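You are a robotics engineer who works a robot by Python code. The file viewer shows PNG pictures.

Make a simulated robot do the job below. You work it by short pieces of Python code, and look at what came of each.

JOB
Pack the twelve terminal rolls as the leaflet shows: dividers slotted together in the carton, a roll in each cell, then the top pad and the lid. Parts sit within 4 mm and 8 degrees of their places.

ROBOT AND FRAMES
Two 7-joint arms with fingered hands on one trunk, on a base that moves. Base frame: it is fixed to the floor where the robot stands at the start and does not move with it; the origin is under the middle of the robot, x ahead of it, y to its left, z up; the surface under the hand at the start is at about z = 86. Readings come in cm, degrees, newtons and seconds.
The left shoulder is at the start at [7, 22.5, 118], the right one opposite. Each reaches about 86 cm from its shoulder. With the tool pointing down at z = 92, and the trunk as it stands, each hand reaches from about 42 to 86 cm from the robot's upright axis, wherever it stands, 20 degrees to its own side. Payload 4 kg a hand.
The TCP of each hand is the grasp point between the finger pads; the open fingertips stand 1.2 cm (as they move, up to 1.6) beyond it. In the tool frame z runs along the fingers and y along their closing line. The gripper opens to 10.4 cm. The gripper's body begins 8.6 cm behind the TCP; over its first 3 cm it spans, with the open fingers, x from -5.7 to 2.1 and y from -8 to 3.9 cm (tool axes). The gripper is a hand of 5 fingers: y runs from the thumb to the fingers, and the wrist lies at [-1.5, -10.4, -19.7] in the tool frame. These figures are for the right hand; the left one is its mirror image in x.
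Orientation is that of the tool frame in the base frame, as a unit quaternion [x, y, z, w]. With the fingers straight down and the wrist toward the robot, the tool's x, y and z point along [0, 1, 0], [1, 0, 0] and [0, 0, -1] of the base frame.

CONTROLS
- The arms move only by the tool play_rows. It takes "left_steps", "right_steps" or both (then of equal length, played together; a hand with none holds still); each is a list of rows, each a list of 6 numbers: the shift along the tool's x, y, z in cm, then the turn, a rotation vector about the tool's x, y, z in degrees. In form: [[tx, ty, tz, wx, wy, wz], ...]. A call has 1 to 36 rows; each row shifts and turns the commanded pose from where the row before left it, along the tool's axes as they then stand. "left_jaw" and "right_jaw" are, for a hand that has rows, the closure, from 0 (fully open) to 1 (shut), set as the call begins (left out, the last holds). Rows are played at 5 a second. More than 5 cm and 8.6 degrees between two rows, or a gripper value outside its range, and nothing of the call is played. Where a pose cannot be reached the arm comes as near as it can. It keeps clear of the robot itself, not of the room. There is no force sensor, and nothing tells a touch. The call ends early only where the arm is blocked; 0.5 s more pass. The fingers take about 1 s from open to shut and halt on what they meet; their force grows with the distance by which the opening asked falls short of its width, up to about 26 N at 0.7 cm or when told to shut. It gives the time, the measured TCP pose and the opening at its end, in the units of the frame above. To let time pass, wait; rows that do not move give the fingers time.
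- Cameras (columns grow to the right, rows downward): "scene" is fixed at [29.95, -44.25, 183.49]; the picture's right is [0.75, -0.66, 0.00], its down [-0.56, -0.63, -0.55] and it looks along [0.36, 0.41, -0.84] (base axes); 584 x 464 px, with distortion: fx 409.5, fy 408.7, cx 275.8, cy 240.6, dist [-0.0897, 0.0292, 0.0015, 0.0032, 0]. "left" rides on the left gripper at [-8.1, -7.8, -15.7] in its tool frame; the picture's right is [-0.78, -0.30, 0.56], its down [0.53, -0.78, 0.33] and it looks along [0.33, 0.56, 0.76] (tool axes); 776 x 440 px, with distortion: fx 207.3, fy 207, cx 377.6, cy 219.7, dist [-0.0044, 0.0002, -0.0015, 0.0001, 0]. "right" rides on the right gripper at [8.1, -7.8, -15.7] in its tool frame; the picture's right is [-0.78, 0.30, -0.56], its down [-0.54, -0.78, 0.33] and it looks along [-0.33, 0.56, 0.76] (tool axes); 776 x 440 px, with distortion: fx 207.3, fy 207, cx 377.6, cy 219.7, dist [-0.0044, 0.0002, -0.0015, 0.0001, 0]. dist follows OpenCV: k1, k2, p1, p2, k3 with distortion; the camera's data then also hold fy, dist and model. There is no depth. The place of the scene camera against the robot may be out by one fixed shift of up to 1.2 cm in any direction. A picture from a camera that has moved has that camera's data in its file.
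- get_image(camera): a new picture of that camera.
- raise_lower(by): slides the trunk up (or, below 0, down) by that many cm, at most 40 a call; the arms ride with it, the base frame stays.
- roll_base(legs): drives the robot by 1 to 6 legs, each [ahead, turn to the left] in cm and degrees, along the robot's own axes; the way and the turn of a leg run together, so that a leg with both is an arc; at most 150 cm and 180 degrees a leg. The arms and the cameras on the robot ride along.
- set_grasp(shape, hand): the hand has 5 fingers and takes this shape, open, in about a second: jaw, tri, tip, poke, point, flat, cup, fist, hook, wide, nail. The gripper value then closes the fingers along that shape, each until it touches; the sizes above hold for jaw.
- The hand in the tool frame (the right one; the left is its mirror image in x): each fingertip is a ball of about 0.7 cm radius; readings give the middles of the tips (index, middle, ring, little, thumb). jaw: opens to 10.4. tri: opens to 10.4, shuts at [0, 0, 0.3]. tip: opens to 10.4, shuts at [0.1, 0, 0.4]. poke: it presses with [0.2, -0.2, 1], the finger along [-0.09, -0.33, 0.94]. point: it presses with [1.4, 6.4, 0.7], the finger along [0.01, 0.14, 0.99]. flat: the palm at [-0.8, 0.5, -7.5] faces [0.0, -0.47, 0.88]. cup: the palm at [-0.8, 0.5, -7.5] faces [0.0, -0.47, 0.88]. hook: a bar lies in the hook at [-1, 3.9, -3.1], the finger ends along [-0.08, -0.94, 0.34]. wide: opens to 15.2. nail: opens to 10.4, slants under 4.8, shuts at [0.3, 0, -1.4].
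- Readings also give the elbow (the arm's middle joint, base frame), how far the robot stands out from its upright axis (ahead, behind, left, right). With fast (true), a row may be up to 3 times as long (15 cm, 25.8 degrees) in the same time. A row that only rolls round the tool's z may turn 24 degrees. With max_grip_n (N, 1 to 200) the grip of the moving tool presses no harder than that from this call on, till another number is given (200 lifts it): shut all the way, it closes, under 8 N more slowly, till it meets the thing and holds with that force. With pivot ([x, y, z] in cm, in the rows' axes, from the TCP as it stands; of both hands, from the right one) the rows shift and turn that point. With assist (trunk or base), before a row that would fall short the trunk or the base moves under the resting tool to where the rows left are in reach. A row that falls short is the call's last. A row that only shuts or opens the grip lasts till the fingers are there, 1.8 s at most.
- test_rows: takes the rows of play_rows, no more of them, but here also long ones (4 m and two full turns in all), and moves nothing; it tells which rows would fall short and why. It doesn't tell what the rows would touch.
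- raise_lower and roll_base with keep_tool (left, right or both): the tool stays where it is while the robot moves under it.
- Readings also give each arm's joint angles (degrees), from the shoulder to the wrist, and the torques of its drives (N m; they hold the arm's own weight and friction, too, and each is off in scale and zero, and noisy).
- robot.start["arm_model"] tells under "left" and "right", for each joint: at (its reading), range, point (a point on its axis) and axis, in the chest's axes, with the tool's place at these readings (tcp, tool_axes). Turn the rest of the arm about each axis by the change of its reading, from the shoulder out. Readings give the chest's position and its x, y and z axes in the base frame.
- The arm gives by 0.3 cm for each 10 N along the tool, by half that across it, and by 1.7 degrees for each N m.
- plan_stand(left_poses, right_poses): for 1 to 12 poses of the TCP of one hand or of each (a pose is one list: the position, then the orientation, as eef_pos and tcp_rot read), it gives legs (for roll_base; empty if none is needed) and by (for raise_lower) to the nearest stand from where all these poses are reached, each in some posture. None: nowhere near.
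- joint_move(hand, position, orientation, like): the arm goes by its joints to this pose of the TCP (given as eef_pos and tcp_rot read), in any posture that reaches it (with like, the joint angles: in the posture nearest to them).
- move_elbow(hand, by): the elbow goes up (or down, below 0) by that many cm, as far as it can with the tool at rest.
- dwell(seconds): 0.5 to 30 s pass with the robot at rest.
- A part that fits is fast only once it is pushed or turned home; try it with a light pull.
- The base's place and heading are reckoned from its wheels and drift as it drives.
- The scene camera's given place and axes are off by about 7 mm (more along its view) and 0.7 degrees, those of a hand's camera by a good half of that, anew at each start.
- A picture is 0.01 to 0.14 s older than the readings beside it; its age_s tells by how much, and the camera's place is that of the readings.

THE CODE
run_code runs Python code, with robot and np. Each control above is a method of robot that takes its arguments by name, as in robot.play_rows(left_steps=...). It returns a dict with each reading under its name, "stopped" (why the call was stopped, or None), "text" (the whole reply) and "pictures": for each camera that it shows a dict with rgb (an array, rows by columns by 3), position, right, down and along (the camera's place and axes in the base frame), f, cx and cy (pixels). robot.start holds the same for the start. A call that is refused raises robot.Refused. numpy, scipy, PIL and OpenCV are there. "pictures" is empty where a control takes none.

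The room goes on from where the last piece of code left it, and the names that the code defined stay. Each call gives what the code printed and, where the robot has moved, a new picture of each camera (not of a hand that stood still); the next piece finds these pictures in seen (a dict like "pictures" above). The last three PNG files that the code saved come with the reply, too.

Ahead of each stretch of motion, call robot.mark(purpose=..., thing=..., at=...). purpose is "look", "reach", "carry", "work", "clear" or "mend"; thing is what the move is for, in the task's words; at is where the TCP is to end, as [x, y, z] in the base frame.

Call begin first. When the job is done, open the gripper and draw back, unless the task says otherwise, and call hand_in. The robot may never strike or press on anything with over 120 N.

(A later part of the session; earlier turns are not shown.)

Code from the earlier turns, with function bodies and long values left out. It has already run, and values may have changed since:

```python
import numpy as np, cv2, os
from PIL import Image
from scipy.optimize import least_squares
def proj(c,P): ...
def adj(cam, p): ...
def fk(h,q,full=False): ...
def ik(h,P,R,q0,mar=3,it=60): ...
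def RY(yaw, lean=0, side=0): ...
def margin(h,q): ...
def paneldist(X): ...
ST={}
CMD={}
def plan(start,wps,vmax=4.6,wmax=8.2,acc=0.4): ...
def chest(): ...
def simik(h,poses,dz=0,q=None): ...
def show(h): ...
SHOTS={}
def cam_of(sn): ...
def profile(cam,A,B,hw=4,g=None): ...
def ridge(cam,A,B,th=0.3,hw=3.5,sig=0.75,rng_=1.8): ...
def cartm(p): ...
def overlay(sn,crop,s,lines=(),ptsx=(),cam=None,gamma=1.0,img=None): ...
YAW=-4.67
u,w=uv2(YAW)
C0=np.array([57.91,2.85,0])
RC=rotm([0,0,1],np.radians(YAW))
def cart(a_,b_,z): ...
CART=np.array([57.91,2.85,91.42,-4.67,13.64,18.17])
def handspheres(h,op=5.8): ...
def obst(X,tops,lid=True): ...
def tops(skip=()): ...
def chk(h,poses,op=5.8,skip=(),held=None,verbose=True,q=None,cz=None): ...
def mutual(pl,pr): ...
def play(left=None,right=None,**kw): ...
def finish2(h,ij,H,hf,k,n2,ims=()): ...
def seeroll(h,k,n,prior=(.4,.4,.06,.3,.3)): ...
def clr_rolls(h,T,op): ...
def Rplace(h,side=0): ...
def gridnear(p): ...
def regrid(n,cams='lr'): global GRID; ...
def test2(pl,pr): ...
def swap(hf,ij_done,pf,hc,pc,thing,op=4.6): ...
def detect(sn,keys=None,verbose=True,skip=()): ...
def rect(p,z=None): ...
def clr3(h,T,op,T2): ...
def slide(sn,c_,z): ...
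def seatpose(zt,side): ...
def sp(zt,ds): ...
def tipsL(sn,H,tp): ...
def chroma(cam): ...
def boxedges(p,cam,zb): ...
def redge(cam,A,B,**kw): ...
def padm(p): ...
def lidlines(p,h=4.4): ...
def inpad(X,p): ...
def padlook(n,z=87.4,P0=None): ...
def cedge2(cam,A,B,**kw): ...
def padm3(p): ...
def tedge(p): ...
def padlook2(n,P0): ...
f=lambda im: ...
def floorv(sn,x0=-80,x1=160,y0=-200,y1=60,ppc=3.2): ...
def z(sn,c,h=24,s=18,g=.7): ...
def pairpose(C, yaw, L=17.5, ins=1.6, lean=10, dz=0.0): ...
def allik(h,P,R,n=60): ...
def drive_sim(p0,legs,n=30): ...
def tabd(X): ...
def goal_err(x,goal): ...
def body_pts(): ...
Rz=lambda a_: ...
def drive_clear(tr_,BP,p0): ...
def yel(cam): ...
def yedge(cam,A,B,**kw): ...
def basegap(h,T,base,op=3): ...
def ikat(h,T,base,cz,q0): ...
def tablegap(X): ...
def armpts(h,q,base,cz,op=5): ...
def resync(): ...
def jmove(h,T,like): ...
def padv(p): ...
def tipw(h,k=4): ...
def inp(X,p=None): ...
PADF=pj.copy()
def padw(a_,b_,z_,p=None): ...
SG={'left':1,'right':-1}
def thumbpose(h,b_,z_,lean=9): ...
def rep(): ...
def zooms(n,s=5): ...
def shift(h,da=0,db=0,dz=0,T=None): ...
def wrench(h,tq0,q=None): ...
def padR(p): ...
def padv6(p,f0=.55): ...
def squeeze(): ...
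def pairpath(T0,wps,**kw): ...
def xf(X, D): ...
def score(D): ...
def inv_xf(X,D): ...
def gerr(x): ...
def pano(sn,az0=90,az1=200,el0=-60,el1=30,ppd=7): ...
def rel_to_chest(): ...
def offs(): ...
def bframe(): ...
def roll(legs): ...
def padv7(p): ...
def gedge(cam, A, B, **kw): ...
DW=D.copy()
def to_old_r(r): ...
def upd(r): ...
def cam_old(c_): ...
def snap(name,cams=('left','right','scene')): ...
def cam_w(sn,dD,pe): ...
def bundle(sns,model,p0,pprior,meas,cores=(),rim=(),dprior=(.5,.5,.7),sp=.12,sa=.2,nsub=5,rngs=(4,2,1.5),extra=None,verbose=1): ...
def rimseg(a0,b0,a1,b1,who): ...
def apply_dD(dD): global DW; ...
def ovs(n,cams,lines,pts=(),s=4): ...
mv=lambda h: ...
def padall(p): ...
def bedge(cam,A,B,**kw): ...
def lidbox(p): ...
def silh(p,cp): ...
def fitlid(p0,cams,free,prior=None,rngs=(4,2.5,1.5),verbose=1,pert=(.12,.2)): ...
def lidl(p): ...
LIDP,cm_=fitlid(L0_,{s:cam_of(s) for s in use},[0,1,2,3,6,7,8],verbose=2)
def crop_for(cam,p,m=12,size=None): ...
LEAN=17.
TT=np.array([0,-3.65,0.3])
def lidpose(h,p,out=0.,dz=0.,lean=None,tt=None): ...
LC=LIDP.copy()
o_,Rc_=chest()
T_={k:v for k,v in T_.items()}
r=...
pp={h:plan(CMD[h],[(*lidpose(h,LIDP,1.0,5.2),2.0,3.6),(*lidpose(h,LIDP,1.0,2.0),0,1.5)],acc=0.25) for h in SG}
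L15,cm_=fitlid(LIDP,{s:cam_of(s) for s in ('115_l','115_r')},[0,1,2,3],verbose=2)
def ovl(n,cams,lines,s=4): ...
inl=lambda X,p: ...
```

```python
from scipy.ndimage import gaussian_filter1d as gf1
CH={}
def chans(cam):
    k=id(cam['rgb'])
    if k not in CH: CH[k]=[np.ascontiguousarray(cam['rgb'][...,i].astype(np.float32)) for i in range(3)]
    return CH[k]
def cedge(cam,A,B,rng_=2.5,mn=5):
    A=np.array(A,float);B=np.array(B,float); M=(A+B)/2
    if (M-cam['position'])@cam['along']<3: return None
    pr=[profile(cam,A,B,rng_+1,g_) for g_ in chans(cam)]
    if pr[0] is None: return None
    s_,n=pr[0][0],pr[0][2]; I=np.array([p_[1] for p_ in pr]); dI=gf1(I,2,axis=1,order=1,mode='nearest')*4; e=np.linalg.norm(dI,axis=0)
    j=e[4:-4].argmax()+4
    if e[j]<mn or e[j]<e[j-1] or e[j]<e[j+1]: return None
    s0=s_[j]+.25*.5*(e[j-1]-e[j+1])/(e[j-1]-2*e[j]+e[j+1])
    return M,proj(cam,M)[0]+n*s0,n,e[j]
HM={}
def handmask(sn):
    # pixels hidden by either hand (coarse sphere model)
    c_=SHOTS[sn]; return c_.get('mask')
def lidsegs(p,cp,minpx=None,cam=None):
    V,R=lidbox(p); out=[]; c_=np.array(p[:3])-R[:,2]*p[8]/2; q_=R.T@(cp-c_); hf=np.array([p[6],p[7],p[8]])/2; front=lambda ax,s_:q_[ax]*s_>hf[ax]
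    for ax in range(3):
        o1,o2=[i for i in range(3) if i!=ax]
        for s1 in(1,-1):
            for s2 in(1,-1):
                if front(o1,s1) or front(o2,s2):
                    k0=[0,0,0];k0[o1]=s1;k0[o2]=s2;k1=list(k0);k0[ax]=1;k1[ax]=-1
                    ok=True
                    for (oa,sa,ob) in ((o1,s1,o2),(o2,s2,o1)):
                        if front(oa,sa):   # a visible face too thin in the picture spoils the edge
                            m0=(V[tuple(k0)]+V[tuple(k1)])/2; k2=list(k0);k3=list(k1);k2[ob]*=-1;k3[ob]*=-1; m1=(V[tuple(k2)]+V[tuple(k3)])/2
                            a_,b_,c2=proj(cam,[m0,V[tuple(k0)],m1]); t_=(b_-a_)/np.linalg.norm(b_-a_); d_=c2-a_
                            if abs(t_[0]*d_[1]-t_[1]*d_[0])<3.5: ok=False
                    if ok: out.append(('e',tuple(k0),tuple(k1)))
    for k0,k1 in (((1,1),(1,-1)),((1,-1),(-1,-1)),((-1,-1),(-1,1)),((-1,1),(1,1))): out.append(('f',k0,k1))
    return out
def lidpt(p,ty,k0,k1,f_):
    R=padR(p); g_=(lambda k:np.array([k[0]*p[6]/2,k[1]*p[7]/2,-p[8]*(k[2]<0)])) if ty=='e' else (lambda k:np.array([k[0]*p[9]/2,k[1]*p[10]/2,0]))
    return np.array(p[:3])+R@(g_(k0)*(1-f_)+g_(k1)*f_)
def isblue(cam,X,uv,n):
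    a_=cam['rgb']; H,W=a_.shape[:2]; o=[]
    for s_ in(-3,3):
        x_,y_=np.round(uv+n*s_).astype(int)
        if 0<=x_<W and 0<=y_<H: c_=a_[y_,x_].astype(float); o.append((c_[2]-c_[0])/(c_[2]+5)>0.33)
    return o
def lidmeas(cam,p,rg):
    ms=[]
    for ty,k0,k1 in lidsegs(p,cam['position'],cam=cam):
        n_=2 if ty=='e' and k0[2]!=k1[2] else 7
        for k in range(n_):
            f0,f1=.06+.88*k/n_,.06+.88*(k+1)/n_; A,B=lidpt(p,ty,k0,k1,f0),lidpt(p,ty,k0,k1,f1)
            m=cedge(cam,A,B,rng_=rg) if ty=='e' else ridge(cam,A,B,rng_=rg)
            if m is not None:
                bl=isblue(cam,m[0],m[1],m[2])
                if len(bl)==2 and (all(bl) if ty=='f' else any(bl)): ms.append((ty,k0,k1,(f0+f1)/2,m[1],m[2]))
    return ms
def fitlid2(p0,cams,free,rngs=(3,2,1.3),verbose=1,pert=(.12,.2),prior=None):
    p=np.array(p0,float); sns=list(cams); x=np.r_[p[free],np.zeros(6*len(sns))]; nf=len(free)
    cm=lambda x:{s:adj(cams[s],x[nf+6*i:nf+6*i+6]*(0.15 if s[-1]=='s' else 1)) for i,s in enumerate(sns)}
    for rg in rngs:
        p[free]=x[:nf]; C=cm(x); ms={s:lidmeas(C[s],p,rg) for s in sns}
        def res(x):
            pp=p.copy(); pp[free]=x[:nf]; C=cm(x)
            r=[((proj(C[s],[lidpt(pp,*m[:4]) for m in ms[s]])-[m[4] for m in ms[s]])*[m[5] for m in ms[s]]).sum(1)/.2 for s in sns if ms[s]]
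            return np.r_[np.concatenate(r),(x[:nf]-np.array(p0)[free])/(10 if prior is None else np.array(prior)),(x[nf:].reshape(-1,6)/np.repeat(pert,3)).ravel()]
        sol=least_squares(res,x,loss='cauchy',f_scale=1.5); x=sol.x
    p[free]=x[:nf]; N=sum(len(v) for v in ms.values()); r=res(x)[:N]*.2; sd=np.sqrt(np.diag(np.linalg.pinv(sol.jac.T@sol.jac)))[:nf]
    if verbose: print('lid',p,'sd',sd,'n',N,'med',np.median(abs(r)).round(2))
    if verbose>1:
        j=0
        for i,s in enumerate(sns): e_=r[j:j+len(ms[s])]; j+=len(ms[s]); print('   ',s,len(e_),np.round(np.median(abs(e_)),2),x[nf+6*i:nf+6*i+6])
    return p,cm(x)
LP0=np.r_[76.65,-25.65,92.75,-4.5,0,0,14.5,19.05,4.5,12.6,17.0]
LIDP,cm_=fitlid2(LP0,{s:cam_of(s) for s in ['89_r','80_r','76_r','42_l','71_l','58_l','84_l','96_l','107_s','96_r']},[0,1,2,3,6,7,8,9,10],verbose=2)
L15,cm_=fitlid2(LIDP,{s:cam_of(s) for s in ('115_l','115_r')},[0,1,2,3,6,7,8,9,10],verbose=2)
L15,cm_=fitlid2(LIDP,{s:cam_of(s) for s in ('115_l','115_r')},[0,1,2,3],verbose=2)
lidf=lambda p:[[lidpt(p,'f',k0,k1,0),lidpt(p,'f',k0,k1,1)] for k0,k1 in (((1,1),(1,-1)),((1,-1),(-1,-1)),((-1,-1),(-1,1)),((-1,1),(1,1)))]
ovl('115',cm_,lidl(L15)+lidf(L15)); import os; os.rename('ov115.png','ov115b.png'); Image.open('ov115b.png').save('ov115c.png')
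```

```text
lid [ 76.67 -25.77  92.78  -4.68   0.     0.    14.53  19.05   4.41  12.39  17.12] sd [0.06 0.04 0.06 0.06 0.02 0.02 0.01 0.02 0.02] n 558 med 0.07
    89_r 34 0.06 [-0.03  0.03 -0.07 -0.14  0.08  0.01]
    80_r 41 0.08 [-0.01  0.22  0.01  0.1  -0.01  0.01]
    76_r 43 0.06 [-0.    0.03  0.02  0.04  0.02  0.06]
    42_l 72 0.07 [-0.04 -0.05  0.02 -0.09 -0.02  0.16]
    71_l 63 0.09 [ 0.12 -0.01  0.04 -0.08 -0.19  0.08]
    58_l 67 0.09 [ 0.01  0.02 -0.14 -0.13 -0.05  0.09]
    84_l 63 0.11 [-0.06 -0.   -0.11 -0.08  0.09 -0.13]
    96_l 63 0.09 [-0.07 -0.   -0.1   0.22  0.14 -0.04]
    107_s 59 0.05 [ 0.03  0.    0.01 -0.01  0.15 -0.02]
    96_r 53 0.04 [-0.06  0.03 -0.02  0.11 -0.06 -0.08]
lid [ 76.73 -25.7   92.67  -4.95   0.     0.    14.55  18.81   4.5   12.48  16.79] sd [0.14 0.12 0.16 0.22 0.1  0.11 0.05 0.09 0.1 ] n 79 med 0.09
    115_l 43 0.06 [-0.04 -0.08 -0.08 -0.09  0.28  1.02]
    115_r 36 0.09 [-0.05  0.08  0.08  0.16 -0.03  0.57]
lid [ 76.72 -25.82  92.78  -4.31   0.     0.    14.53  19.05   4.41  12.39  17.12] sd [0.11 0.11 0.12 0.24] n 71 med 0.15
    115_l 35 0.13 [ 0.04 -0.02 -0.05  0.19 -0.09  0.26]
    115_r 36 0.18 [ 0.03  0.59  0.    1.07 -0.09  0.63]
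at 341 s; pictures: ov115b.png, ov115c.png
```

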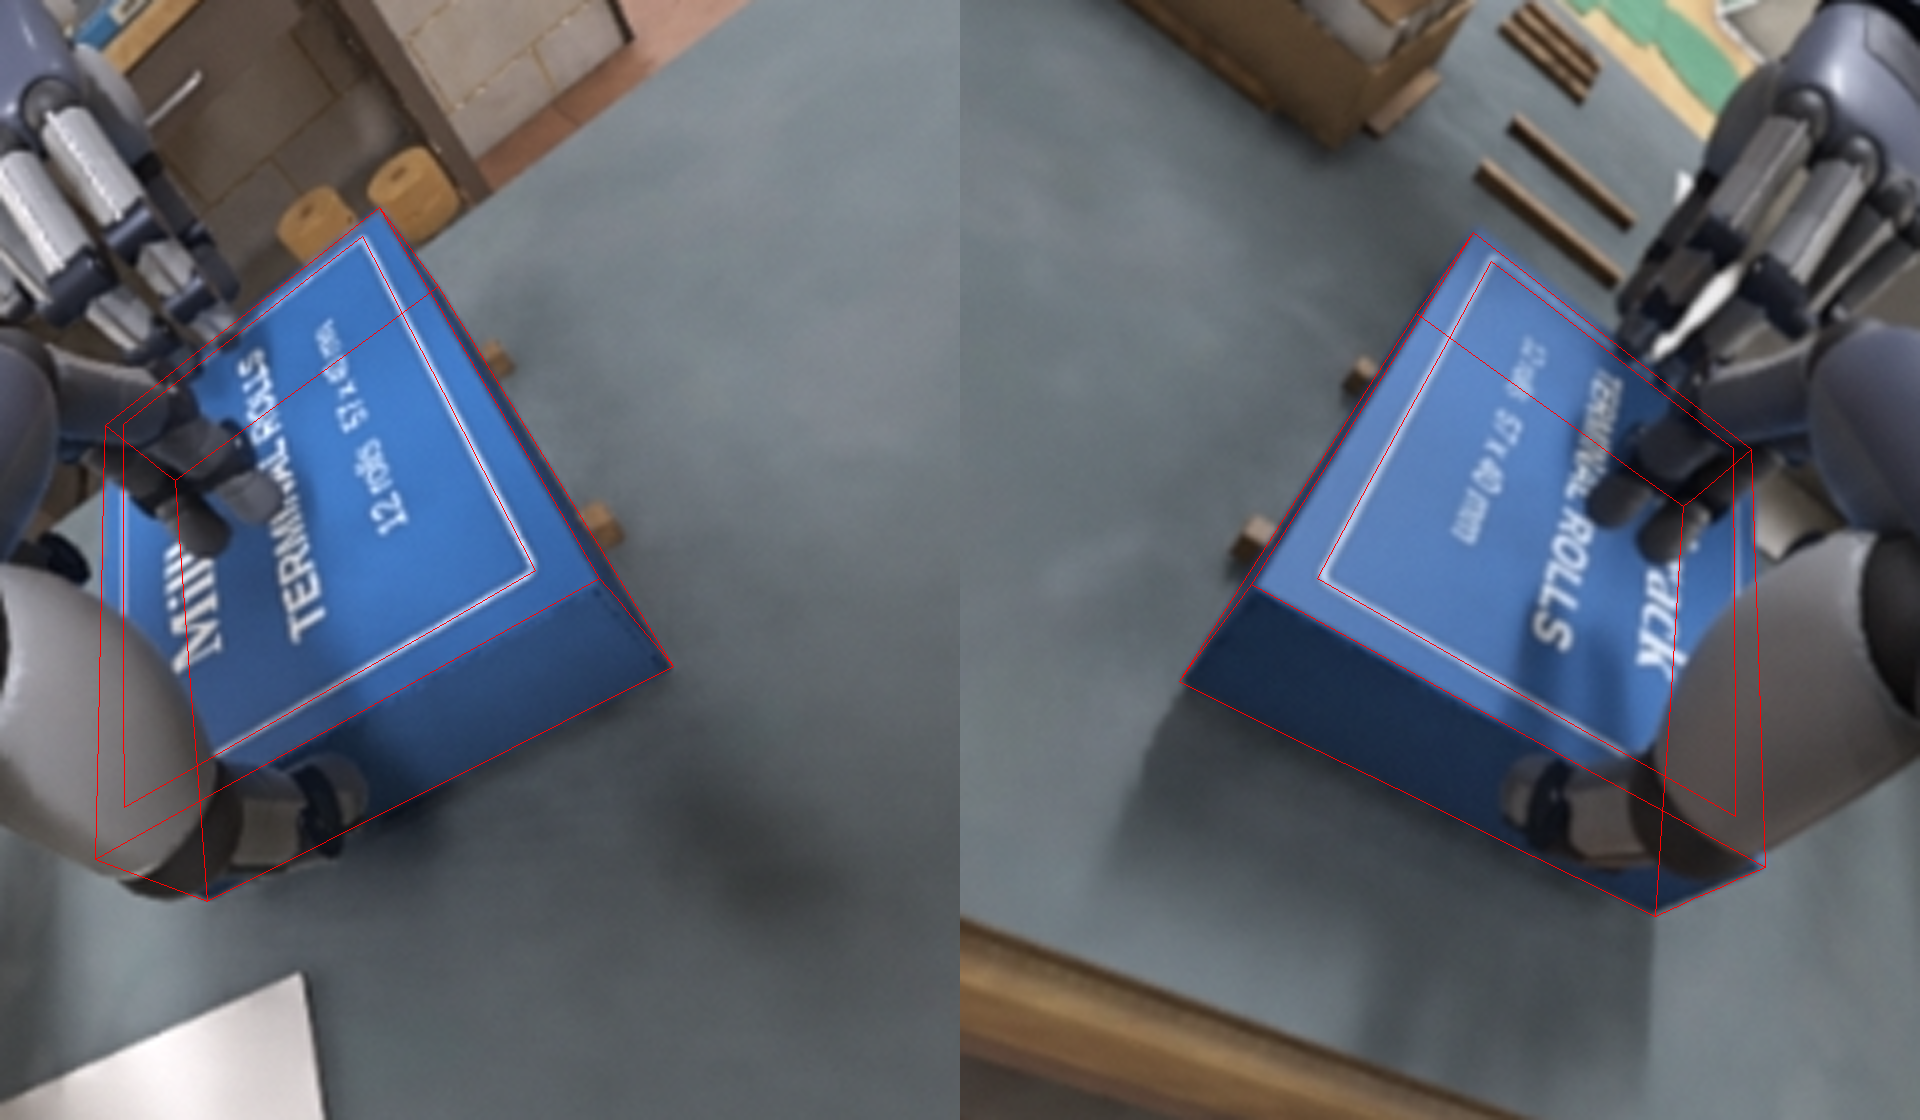

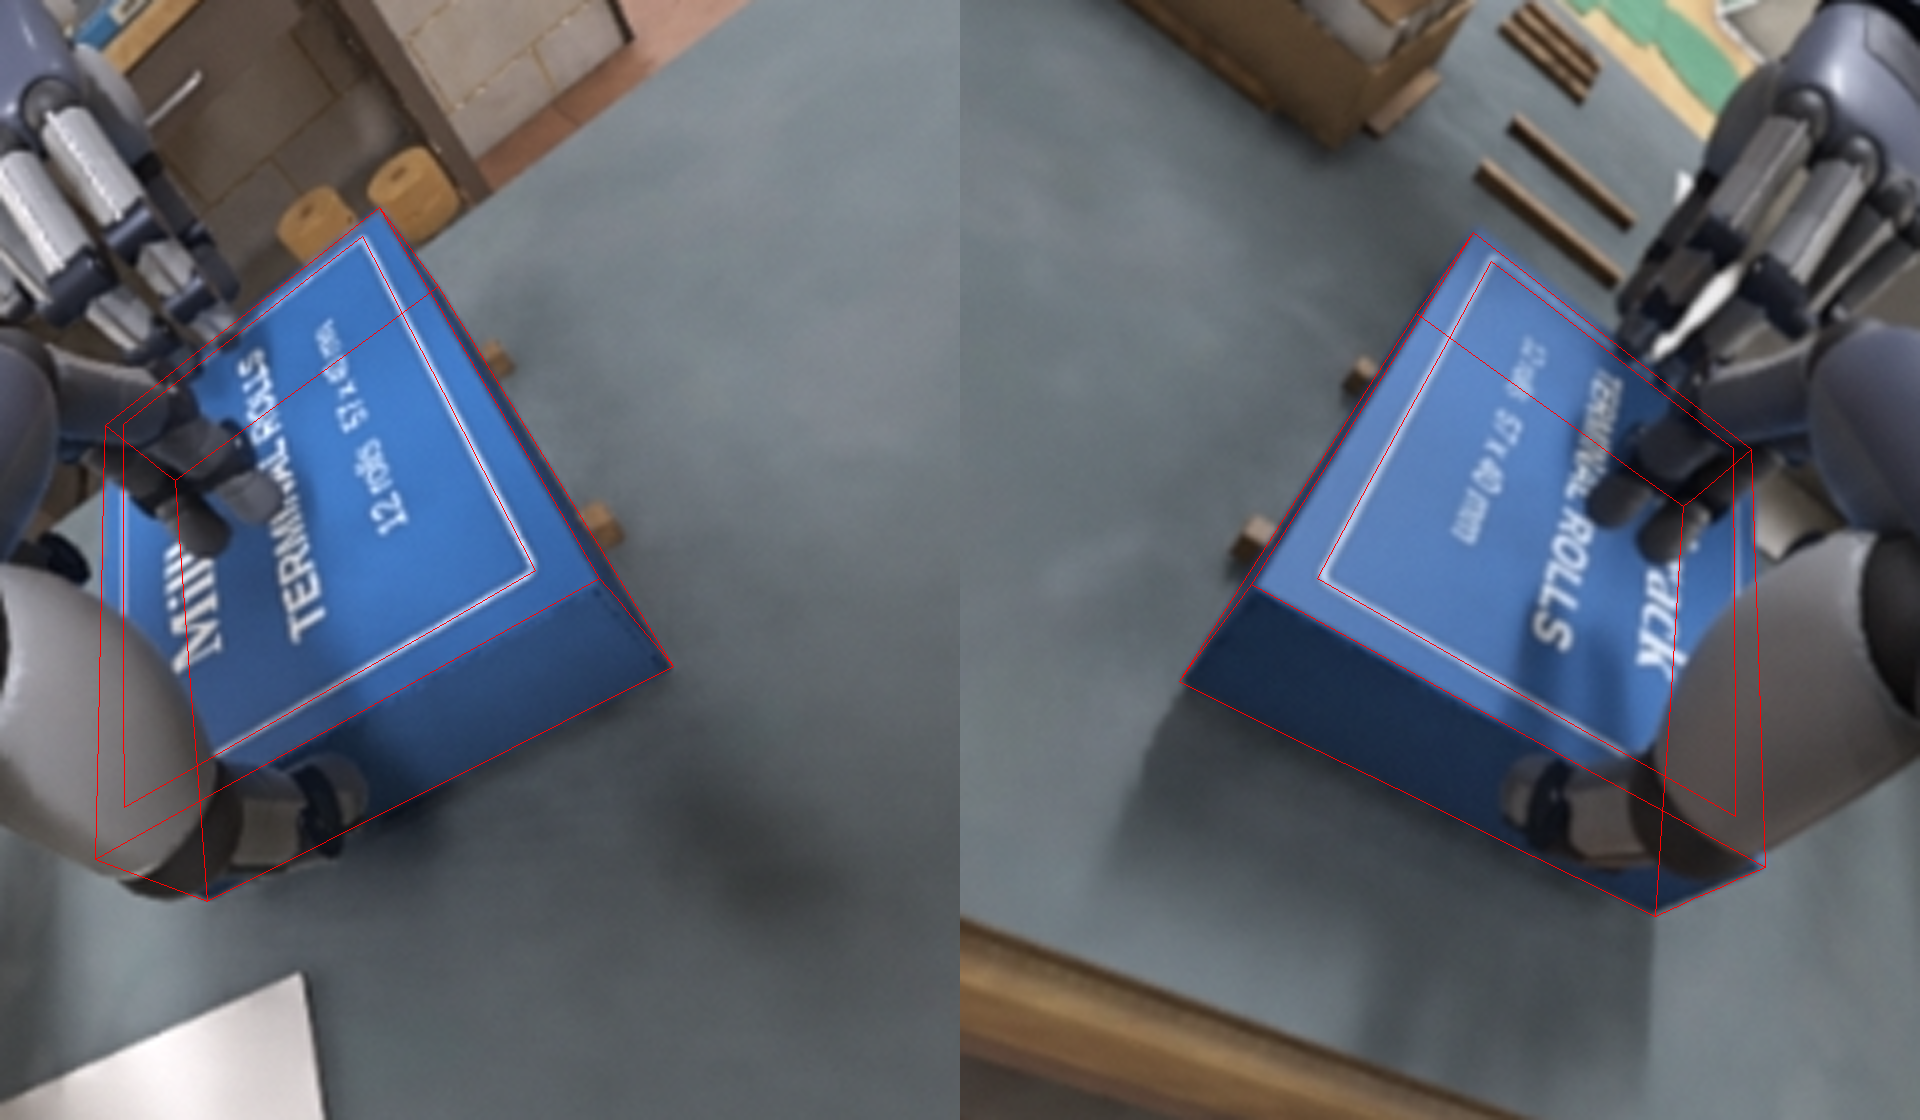

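```python
LN=LIDP.copy(); LN[:4]=[76.72,-25.78,92.76,-4.55]
def shl(h,da=0,db=0,dz=0,T=None,yaw=None):
    T=CMD[h] if T is None else T
    return T[0]+Rz(LN[3] if yaw is None else yaw)@np.array([da,SG[h]*db,dz]),T[1]
pp={}
for h in SG:
    t_=[inl(tipw(h,k),LN) for k in (0,1,4)]; da=-(t_[0][0]+t_[1][0]+2*t_[2][0])/4; db=(9.525+.75+.12)-SG[h]*t_[2][1]; dz=0.68-0.14-(t_[0][2]+t_[1][2])/2
    print(h,t_,da,db,dz); pp[h]=[shl(h,da*a_,db*b_,dz*c_) for a_,b_,c_ in ((.5,.2,.25),(.9,.55,.55),(1,.9,.8),(1,1,.94),(1,1,1))]
TQ0={h:np.array(ST[h+'_joint torques']) for h in SG}
def wr(h):
    return Rz(LN[3]).T@Rz(PADF[3])@wrench(h,TQ0[h])
play(left=pp['left'],right=pp['right'])
def rep2(p):
    for h in SG: print(h,'w',ST[h+'_gripper_width'],[ST[h+'_fingertips'][k] for k in (0,1,4)],[inl(tipw(h,k),p).round(2).tolist() for k in (0,1,4)],'F',wr(h))
rep2(LN)
```

```text
left [array([-1.04,  4.25,  2.69]), array([0.63, 4.29, 2.59]), array([-0.17, 11.15,  0.62])] 0.18600621995040584 -0.7599263288714191 -2.1002178141346013
right [array([-1.2 , -4.36,  2.77]), array([ 0.73, -4.22,  2.78]), array([ -0.26, -11.35,   0.73])] 0.24339634361667434 -0.9548984637690676 -2.2345889792863067
left t 342.2 P [ 77.06 -18.67  92.76] dP [-0.26 -0.05  0.18] dR [-0.17  0.09 -0.27] w 5.74 q [64.0, 11.2, -60.4, 42.0, 108.5, -68.7, -79.0] cz 125.29
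right t 342.2 P [ 76.21 -32.54  92.68] dP [-0.06 -0.06  0.23] dR [ 0.05 -0.24 -0.06] w 5.72 q [58.1, 24.4, -46.7, 47.3, -76.5, 78.5, 97.1] cz 125.29
left w 5.74 [[-0.82, 3.58, 0.37], [0.85, 3.51, 0.46], [0.02, -3.63, 0.31]] [[-1.06, 3.59, 0.7], [0.61, 3.62, 0.6], [-0.19, 10.49, -1.37]] F [-0.18  0.38  0.34]
right w 5.72 [[0.98, 3.52, 0.42], [-0.93, 3.6, 0.26], [0.1, -3.75, 0.27]] [[-0.95, -3.29, 0.55], [0.96, -3.26, 0.73], [-0.07, -10.29, -1.44]] F [ 1.33 -0.23  2.97]
at 342 s; pictures: scene, right, left
```

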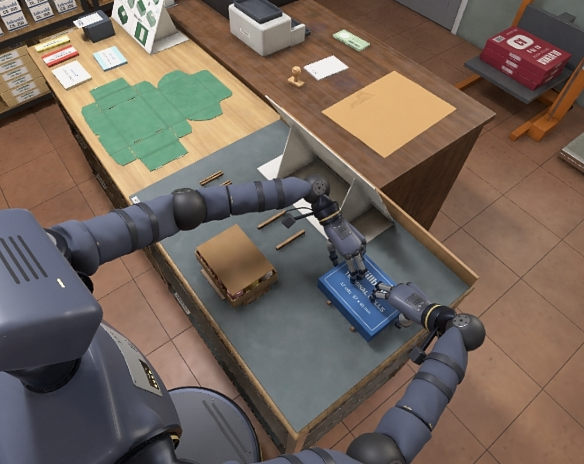

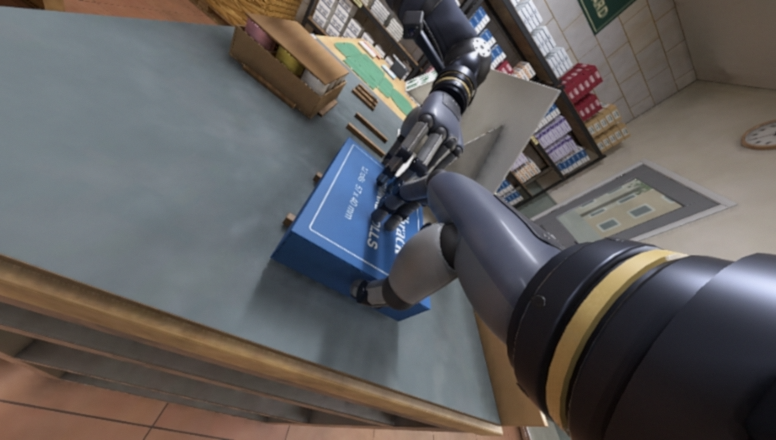

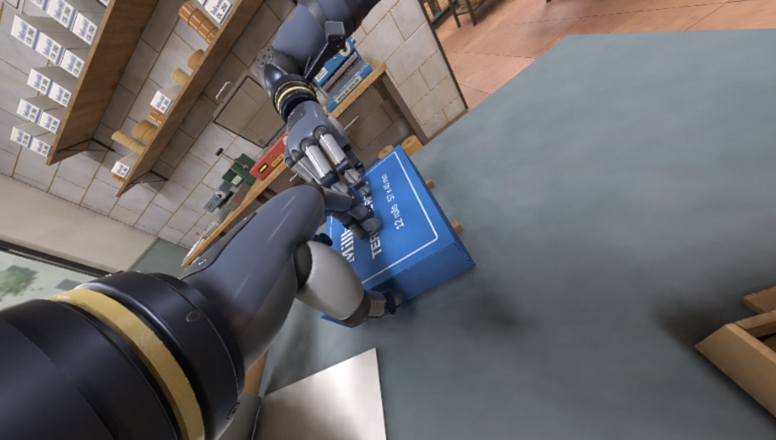

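```python
pl_=[shl('left',.1,-.2,-.15),shl('left',.1,-.38,-.15),shl('left',.1,-.38,-.15)]; pr_=[shl('right',0,-.1,0),shl('right',0,-.2,0),shl('right',0,-.2,0)]
play(left=pl_,right=pr_,left_jaw=0.535,right_jaw=0.535); rep2(LN); snap('116')
L16,cm_=fitlid2(LN,{s:cam_of(s) for s in ('116_l','116_r')},[0,1,2,3],verbose=2)
```

```text
left t 343.3 P [ 77.13 -18.54  92.94] dP [-0.26  0.46  0.51] dR [-0.51  0.02 -0.02] w 3.88 q [64.1, 10.9, -59.9, 41.0, 108.7, -69.0, -79.7] cz 125.34
right t 343.3 P [ 76.21 -32.85  92.78] dP [-0.08 -0.57  0.33] dR [ 0.39 -0.1  -0.27] w 4.18 q [57.9, 24.7, -46.3, 47.1, -76.1, 78.6, 96.9] cz 125.34
left w 3.88 [[-0.85, 2.6, 0.38], [0.92, 2.09, 0.1], [-0.06, -3.12, 0.29]] [[-1.02, 4.66, 0.6], [0.75, 5.22, 0.71], [-0.22, 10.14, -1.04]] F [-1.72 11.79  4.79]
right w 4.18 [[0.76, 2.88, 0.24], [-0.95, 2.04, -0.01], [0.03, -3.15, 0.27]] [[-0.69, -4.27, 0.65], [1.01, -5.15, 0.64], [0.01, -10.01, -1.18]] F [  1.12 -10.68   6.89]
lid [ 76.73 -25.5   92.93  -4.53   0.     0.    14.53  19.05   4.41  12.39  17.12] sd [0.11 0.15 0.13 0.2 ] n 72 med 0.18
    116_l 36 0.21 [-0.03 -0.04 -0.35  0.02  0.01  0.21]
    116_r 36 0.14 [-0.04  0.09  0.03  0.58 -0.08  0.64]
at 343 s; pictures: scene, right, left
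```

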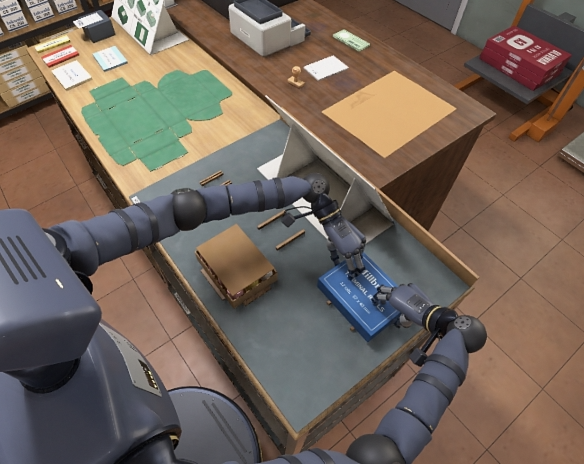

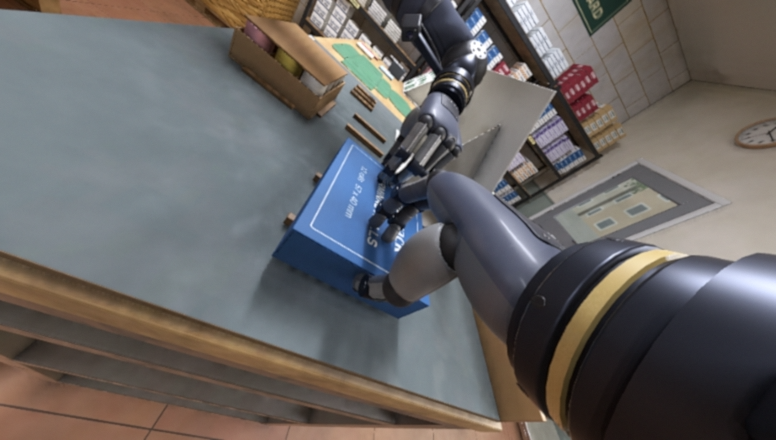

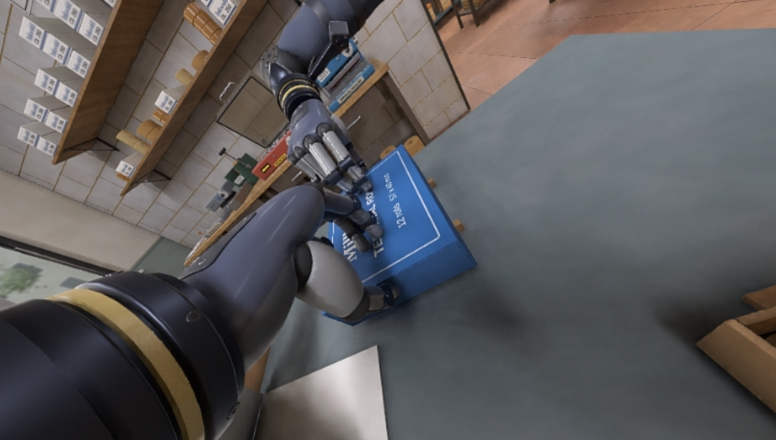

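```python
robot.mark(purpose='carry',thing='lid',at=[float(v) for v in xf(cart(0,0,94),DW)[0]])
zs=[0.25,0.6,1.2,2.0,2.8,3.2]
play(left=[shl('left',0,0,z_) for z_ in zs],right=[shl('right',0,0,z_) for z_ in zs]); snap('117')
L17=L16.copy(); L17[2]+=2.6
L17,cm_=fitlid2(L17,{s:cam_of(s) for s in ('117_l','117_r','117_s')},[0,1,2,3,4,5],rngs=(5,3,2,1.3),verbose=2); rep2(L17)
ovl('117',cm_,lidl(L17)+lidf(L17))
```

```text
left t 345.0 P [ 77.27 -18.8   95.57] dP [-0.12  0.21 -0.06] dR [ 0.19  0.21 -0.17] w 4.98 q [65.7, 12.4, -59.8, 45.7, 107.5, -69.6, -74.7] cz 125.26
right t 345.0 P [ 76.24 -32.55  95.49] dP [-0.05 -0.27 -0.16] dR [-0.08 -0.12 -0.04] w 4.78 q [59.6, 26.0, -46.7, 51.1, -76.2, 79.5, 101.3] cz 125.26
lid [ 76.73 -25.49  95.51  -4.54  -0.07  -0.19  14.53  19.05   4.41  12.39  17.12] sd [0.06 0.06 0.08 0.11 0.15 0.13] n 126 med 0.1
    117_l 44 0.16 [ 0.13 -0.08 -0.33  0.07  0.    0.06]
    117_r 38 0.12 [-0.05 -0.03  0.02 -0.03  0.1   0.28]
    117_s 44 0.05 [ 0.03 -0.01  0.01  0.02  0.11 -0.04]
left w 4.98 [[-0.78, 3.12, 0.44], [0.9, 3.17, 0.42], [-0.05, -3.49, 0.32]] [[-0.78, 3.6, 0.56], [0.9, 3.55, 0.58], [-0.04, 9.97, -1.22]] F [-1.44  6.14 -0.43]
right w 4.78 [[0.85, 2.89, 0.41], [-0.81, 3.0, 0.3], [0.04, -3.57, 0.34]] [[-0.78, -4.19, 0.41], [0.88, -4.12, 0.55], [0.03, -10.39, -1.42]] F [-0.67 -4.25  0.64]
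at 345 s; pictures: scene, right, left, ov117.png
```

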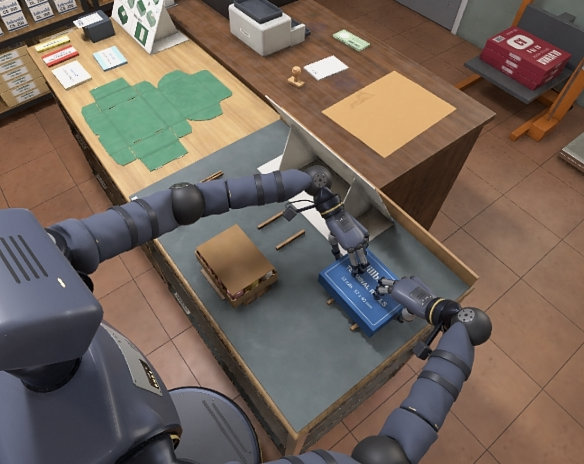

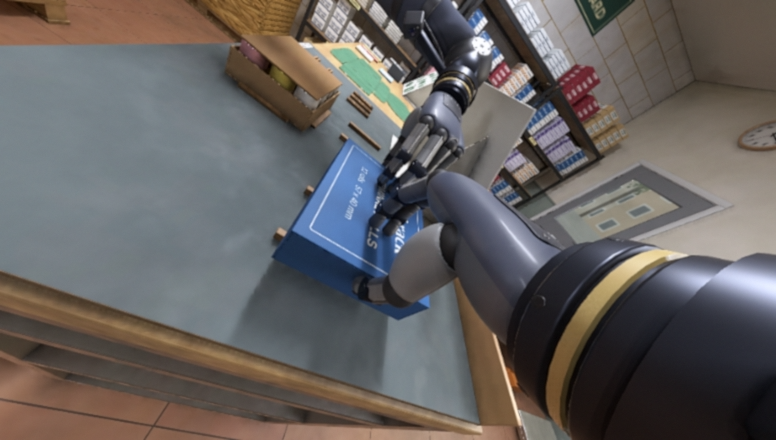

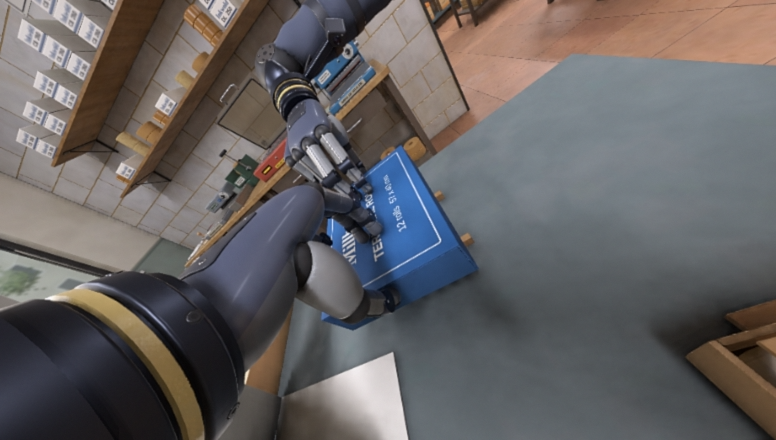

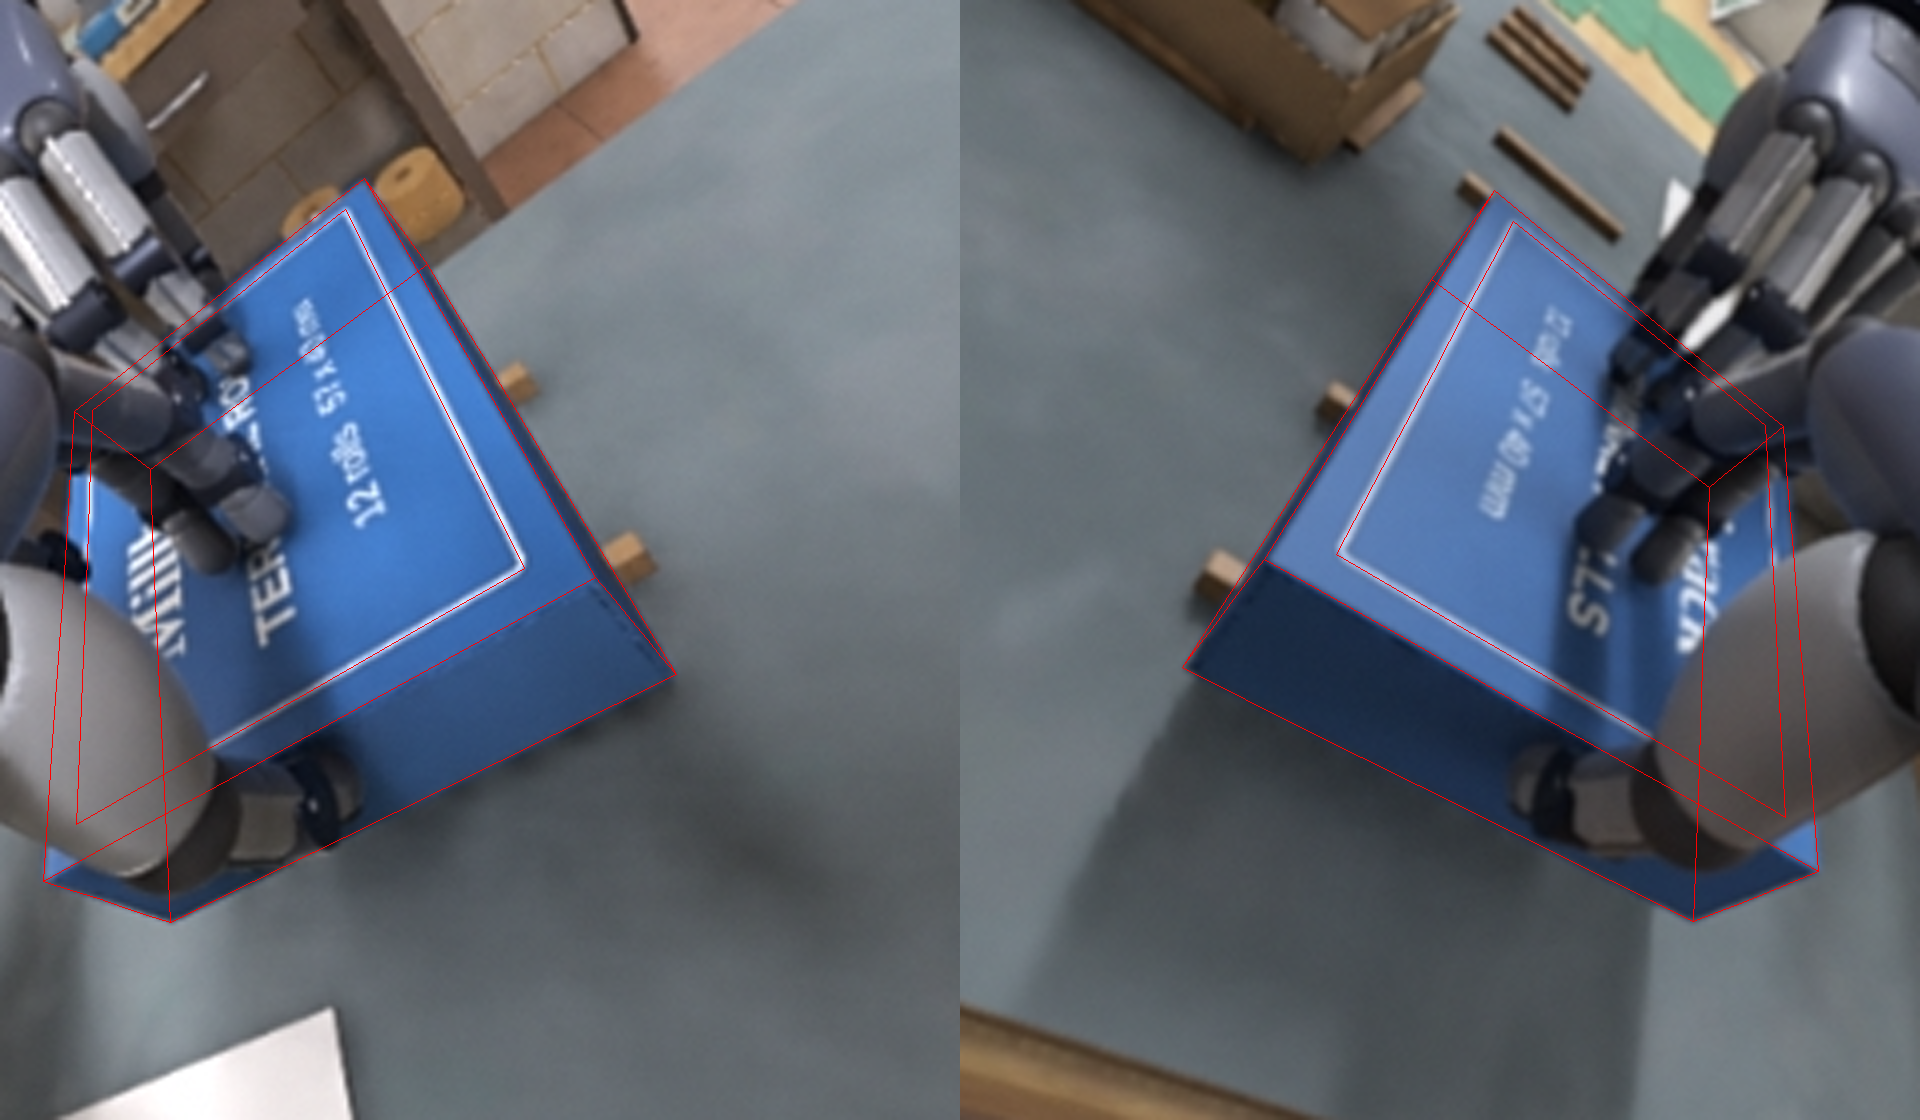

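```python
T0=(L17[:3].copy(),Rz(L17[3]))
pl_,pr_=pairpath(T0,[(np.array([73.8,-22.3,99.7]),Rz(-4.6),2.5,2.2),(cart(0,0,99.6),RC,0.8,3.0),(cart(0,0,98.5),RC,0,1.0)],acc=0.15)
pl_=[(P-w*0.12*min(1,(i+1)/2),R) for i,(P,R) in enumerate(pl_)]; pr_=[(P+w*0.12*min(1,(i+1)/2),R) for i,(P,R) in enumerate(pr_)]
print(len(pl_),test2(pl_,pr_)[:25])
o_,Rc_=chest(); q=np.array(ST['left_joint angles']); pd_=[]
for P,R in pl_:
    q,e=ik('left',Rc_.T@(P-o_),Rc_.T@R,q,mar=1); pd_.append(paneldist(np.array([o_+Rc_@fk('left',q,True)[2][5]]))[0]-4.6)
print('wrist-panel',np.round(min(pd_),1),simik('right',pr_))
# lid bottom against the carton's top along the way
rel=T0[1].T@(T0[0]-CMD['left'][0]); cs_=[P+Rz(-4.65)@rel for P,R in pl_]; print([( ((c_-C0)@RC).round(1).tolist()) for c_ in cs_[:9]])
play(left=pl_,right=pr_); snap('118')
L18=L17.copy(); L18[:4]=np.r_[cart(0,0,98.5),YAW]
L18,cm_=fitlid2(L18,{s:cam_of(s) for s in ('118_l','118_r','118_s')},[0,1,2,3,4,5],rngs=(4,3,2,1.3),verbose=2); rep2(L18)
ovl('118',cm_,lidl(L18)+lidf(L18)+cartm(CART)); print((L18[:3]-C0)@RC)
```

```text
16 every row is in reach
lef
wrist-panel 3.7 (array([  51.51,   15.95,  -63.44,  101.31, -108.25,   56.59,  159.94]), np.float64(0.01), np.float64(11.5))
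[[20.5, -26.3, 96.2], [19.6, -25.5, 97.4], [18.4, -24.4, 98.8], [16.9, -22.7, 99.6], [15.2, -20.4, 99.7], [13.6, -18.2, 99.7], [11.9, -15.9, 99.7], [10.2, -13.6, 99.7], [8.5, -11.4, 99.6]]
left t 348.7 P [58.57  9.65 98.54] dP [-0.05  0.4  -0.08] dR [0.3  0.1  0.06] w 4.78 q [41.6, 70.6, -49.0, 99.0, 127.4, -70.7, -79.5] cz 125.27
right t 348.7 P [57.56 -4.18 98.43] dP [ 0.06 -0.4  -0.21] dR [-0.53 -0.01  0.3 ] w 5.07 q [50.8, 15.7, -62.3, 101.4, -108.7, 58.2, 159.4] cz 125.27
lid [58.14  2.76 98.56 -4.64  1.7   0.31 14.53 19.05  4.41 12.39 17.12] sd [0.05 0.06 0.08 0.12 0.16 0.15] n 138 med 0.12
    118_l 50 0.15 [ 0.04 -0.02 -0.33  0.29  0.15 -0.02]
    118_r 42 0.15 [ 0.   -0.01  0.04 -0.18  0.13  0.15]
    118_s 46 0.08 [ 0.01  0.01 -0.   -0.01  0.04 -0.05]
left w 4.78 [[-0.78, 3.12, 0.44], [0.81, 3.1, 0.42], [0.06, -3.29, 0.26]] [[-0.92, 3.79, 0.41], [0.66, 3.82, 0.47], [-0.03, 9.98, -1.27]] F [ 9.71 -5.71  2.39]
right w 5.07 [[0.8, 3.06, 0.36], [-0.87, 3.03, 0.45], [0.04, -3.57, 0.34]] [[-0.84, -3.93, 0.39], [0.83, -3.93, 0.35], [-0.0, -10.3, -1.41]] F [ -0.21 -18.45   5.7 ]
[ 0.2  -0.12 98.56]
at 349 s; pictures: scene, right, left, ov118.png
```

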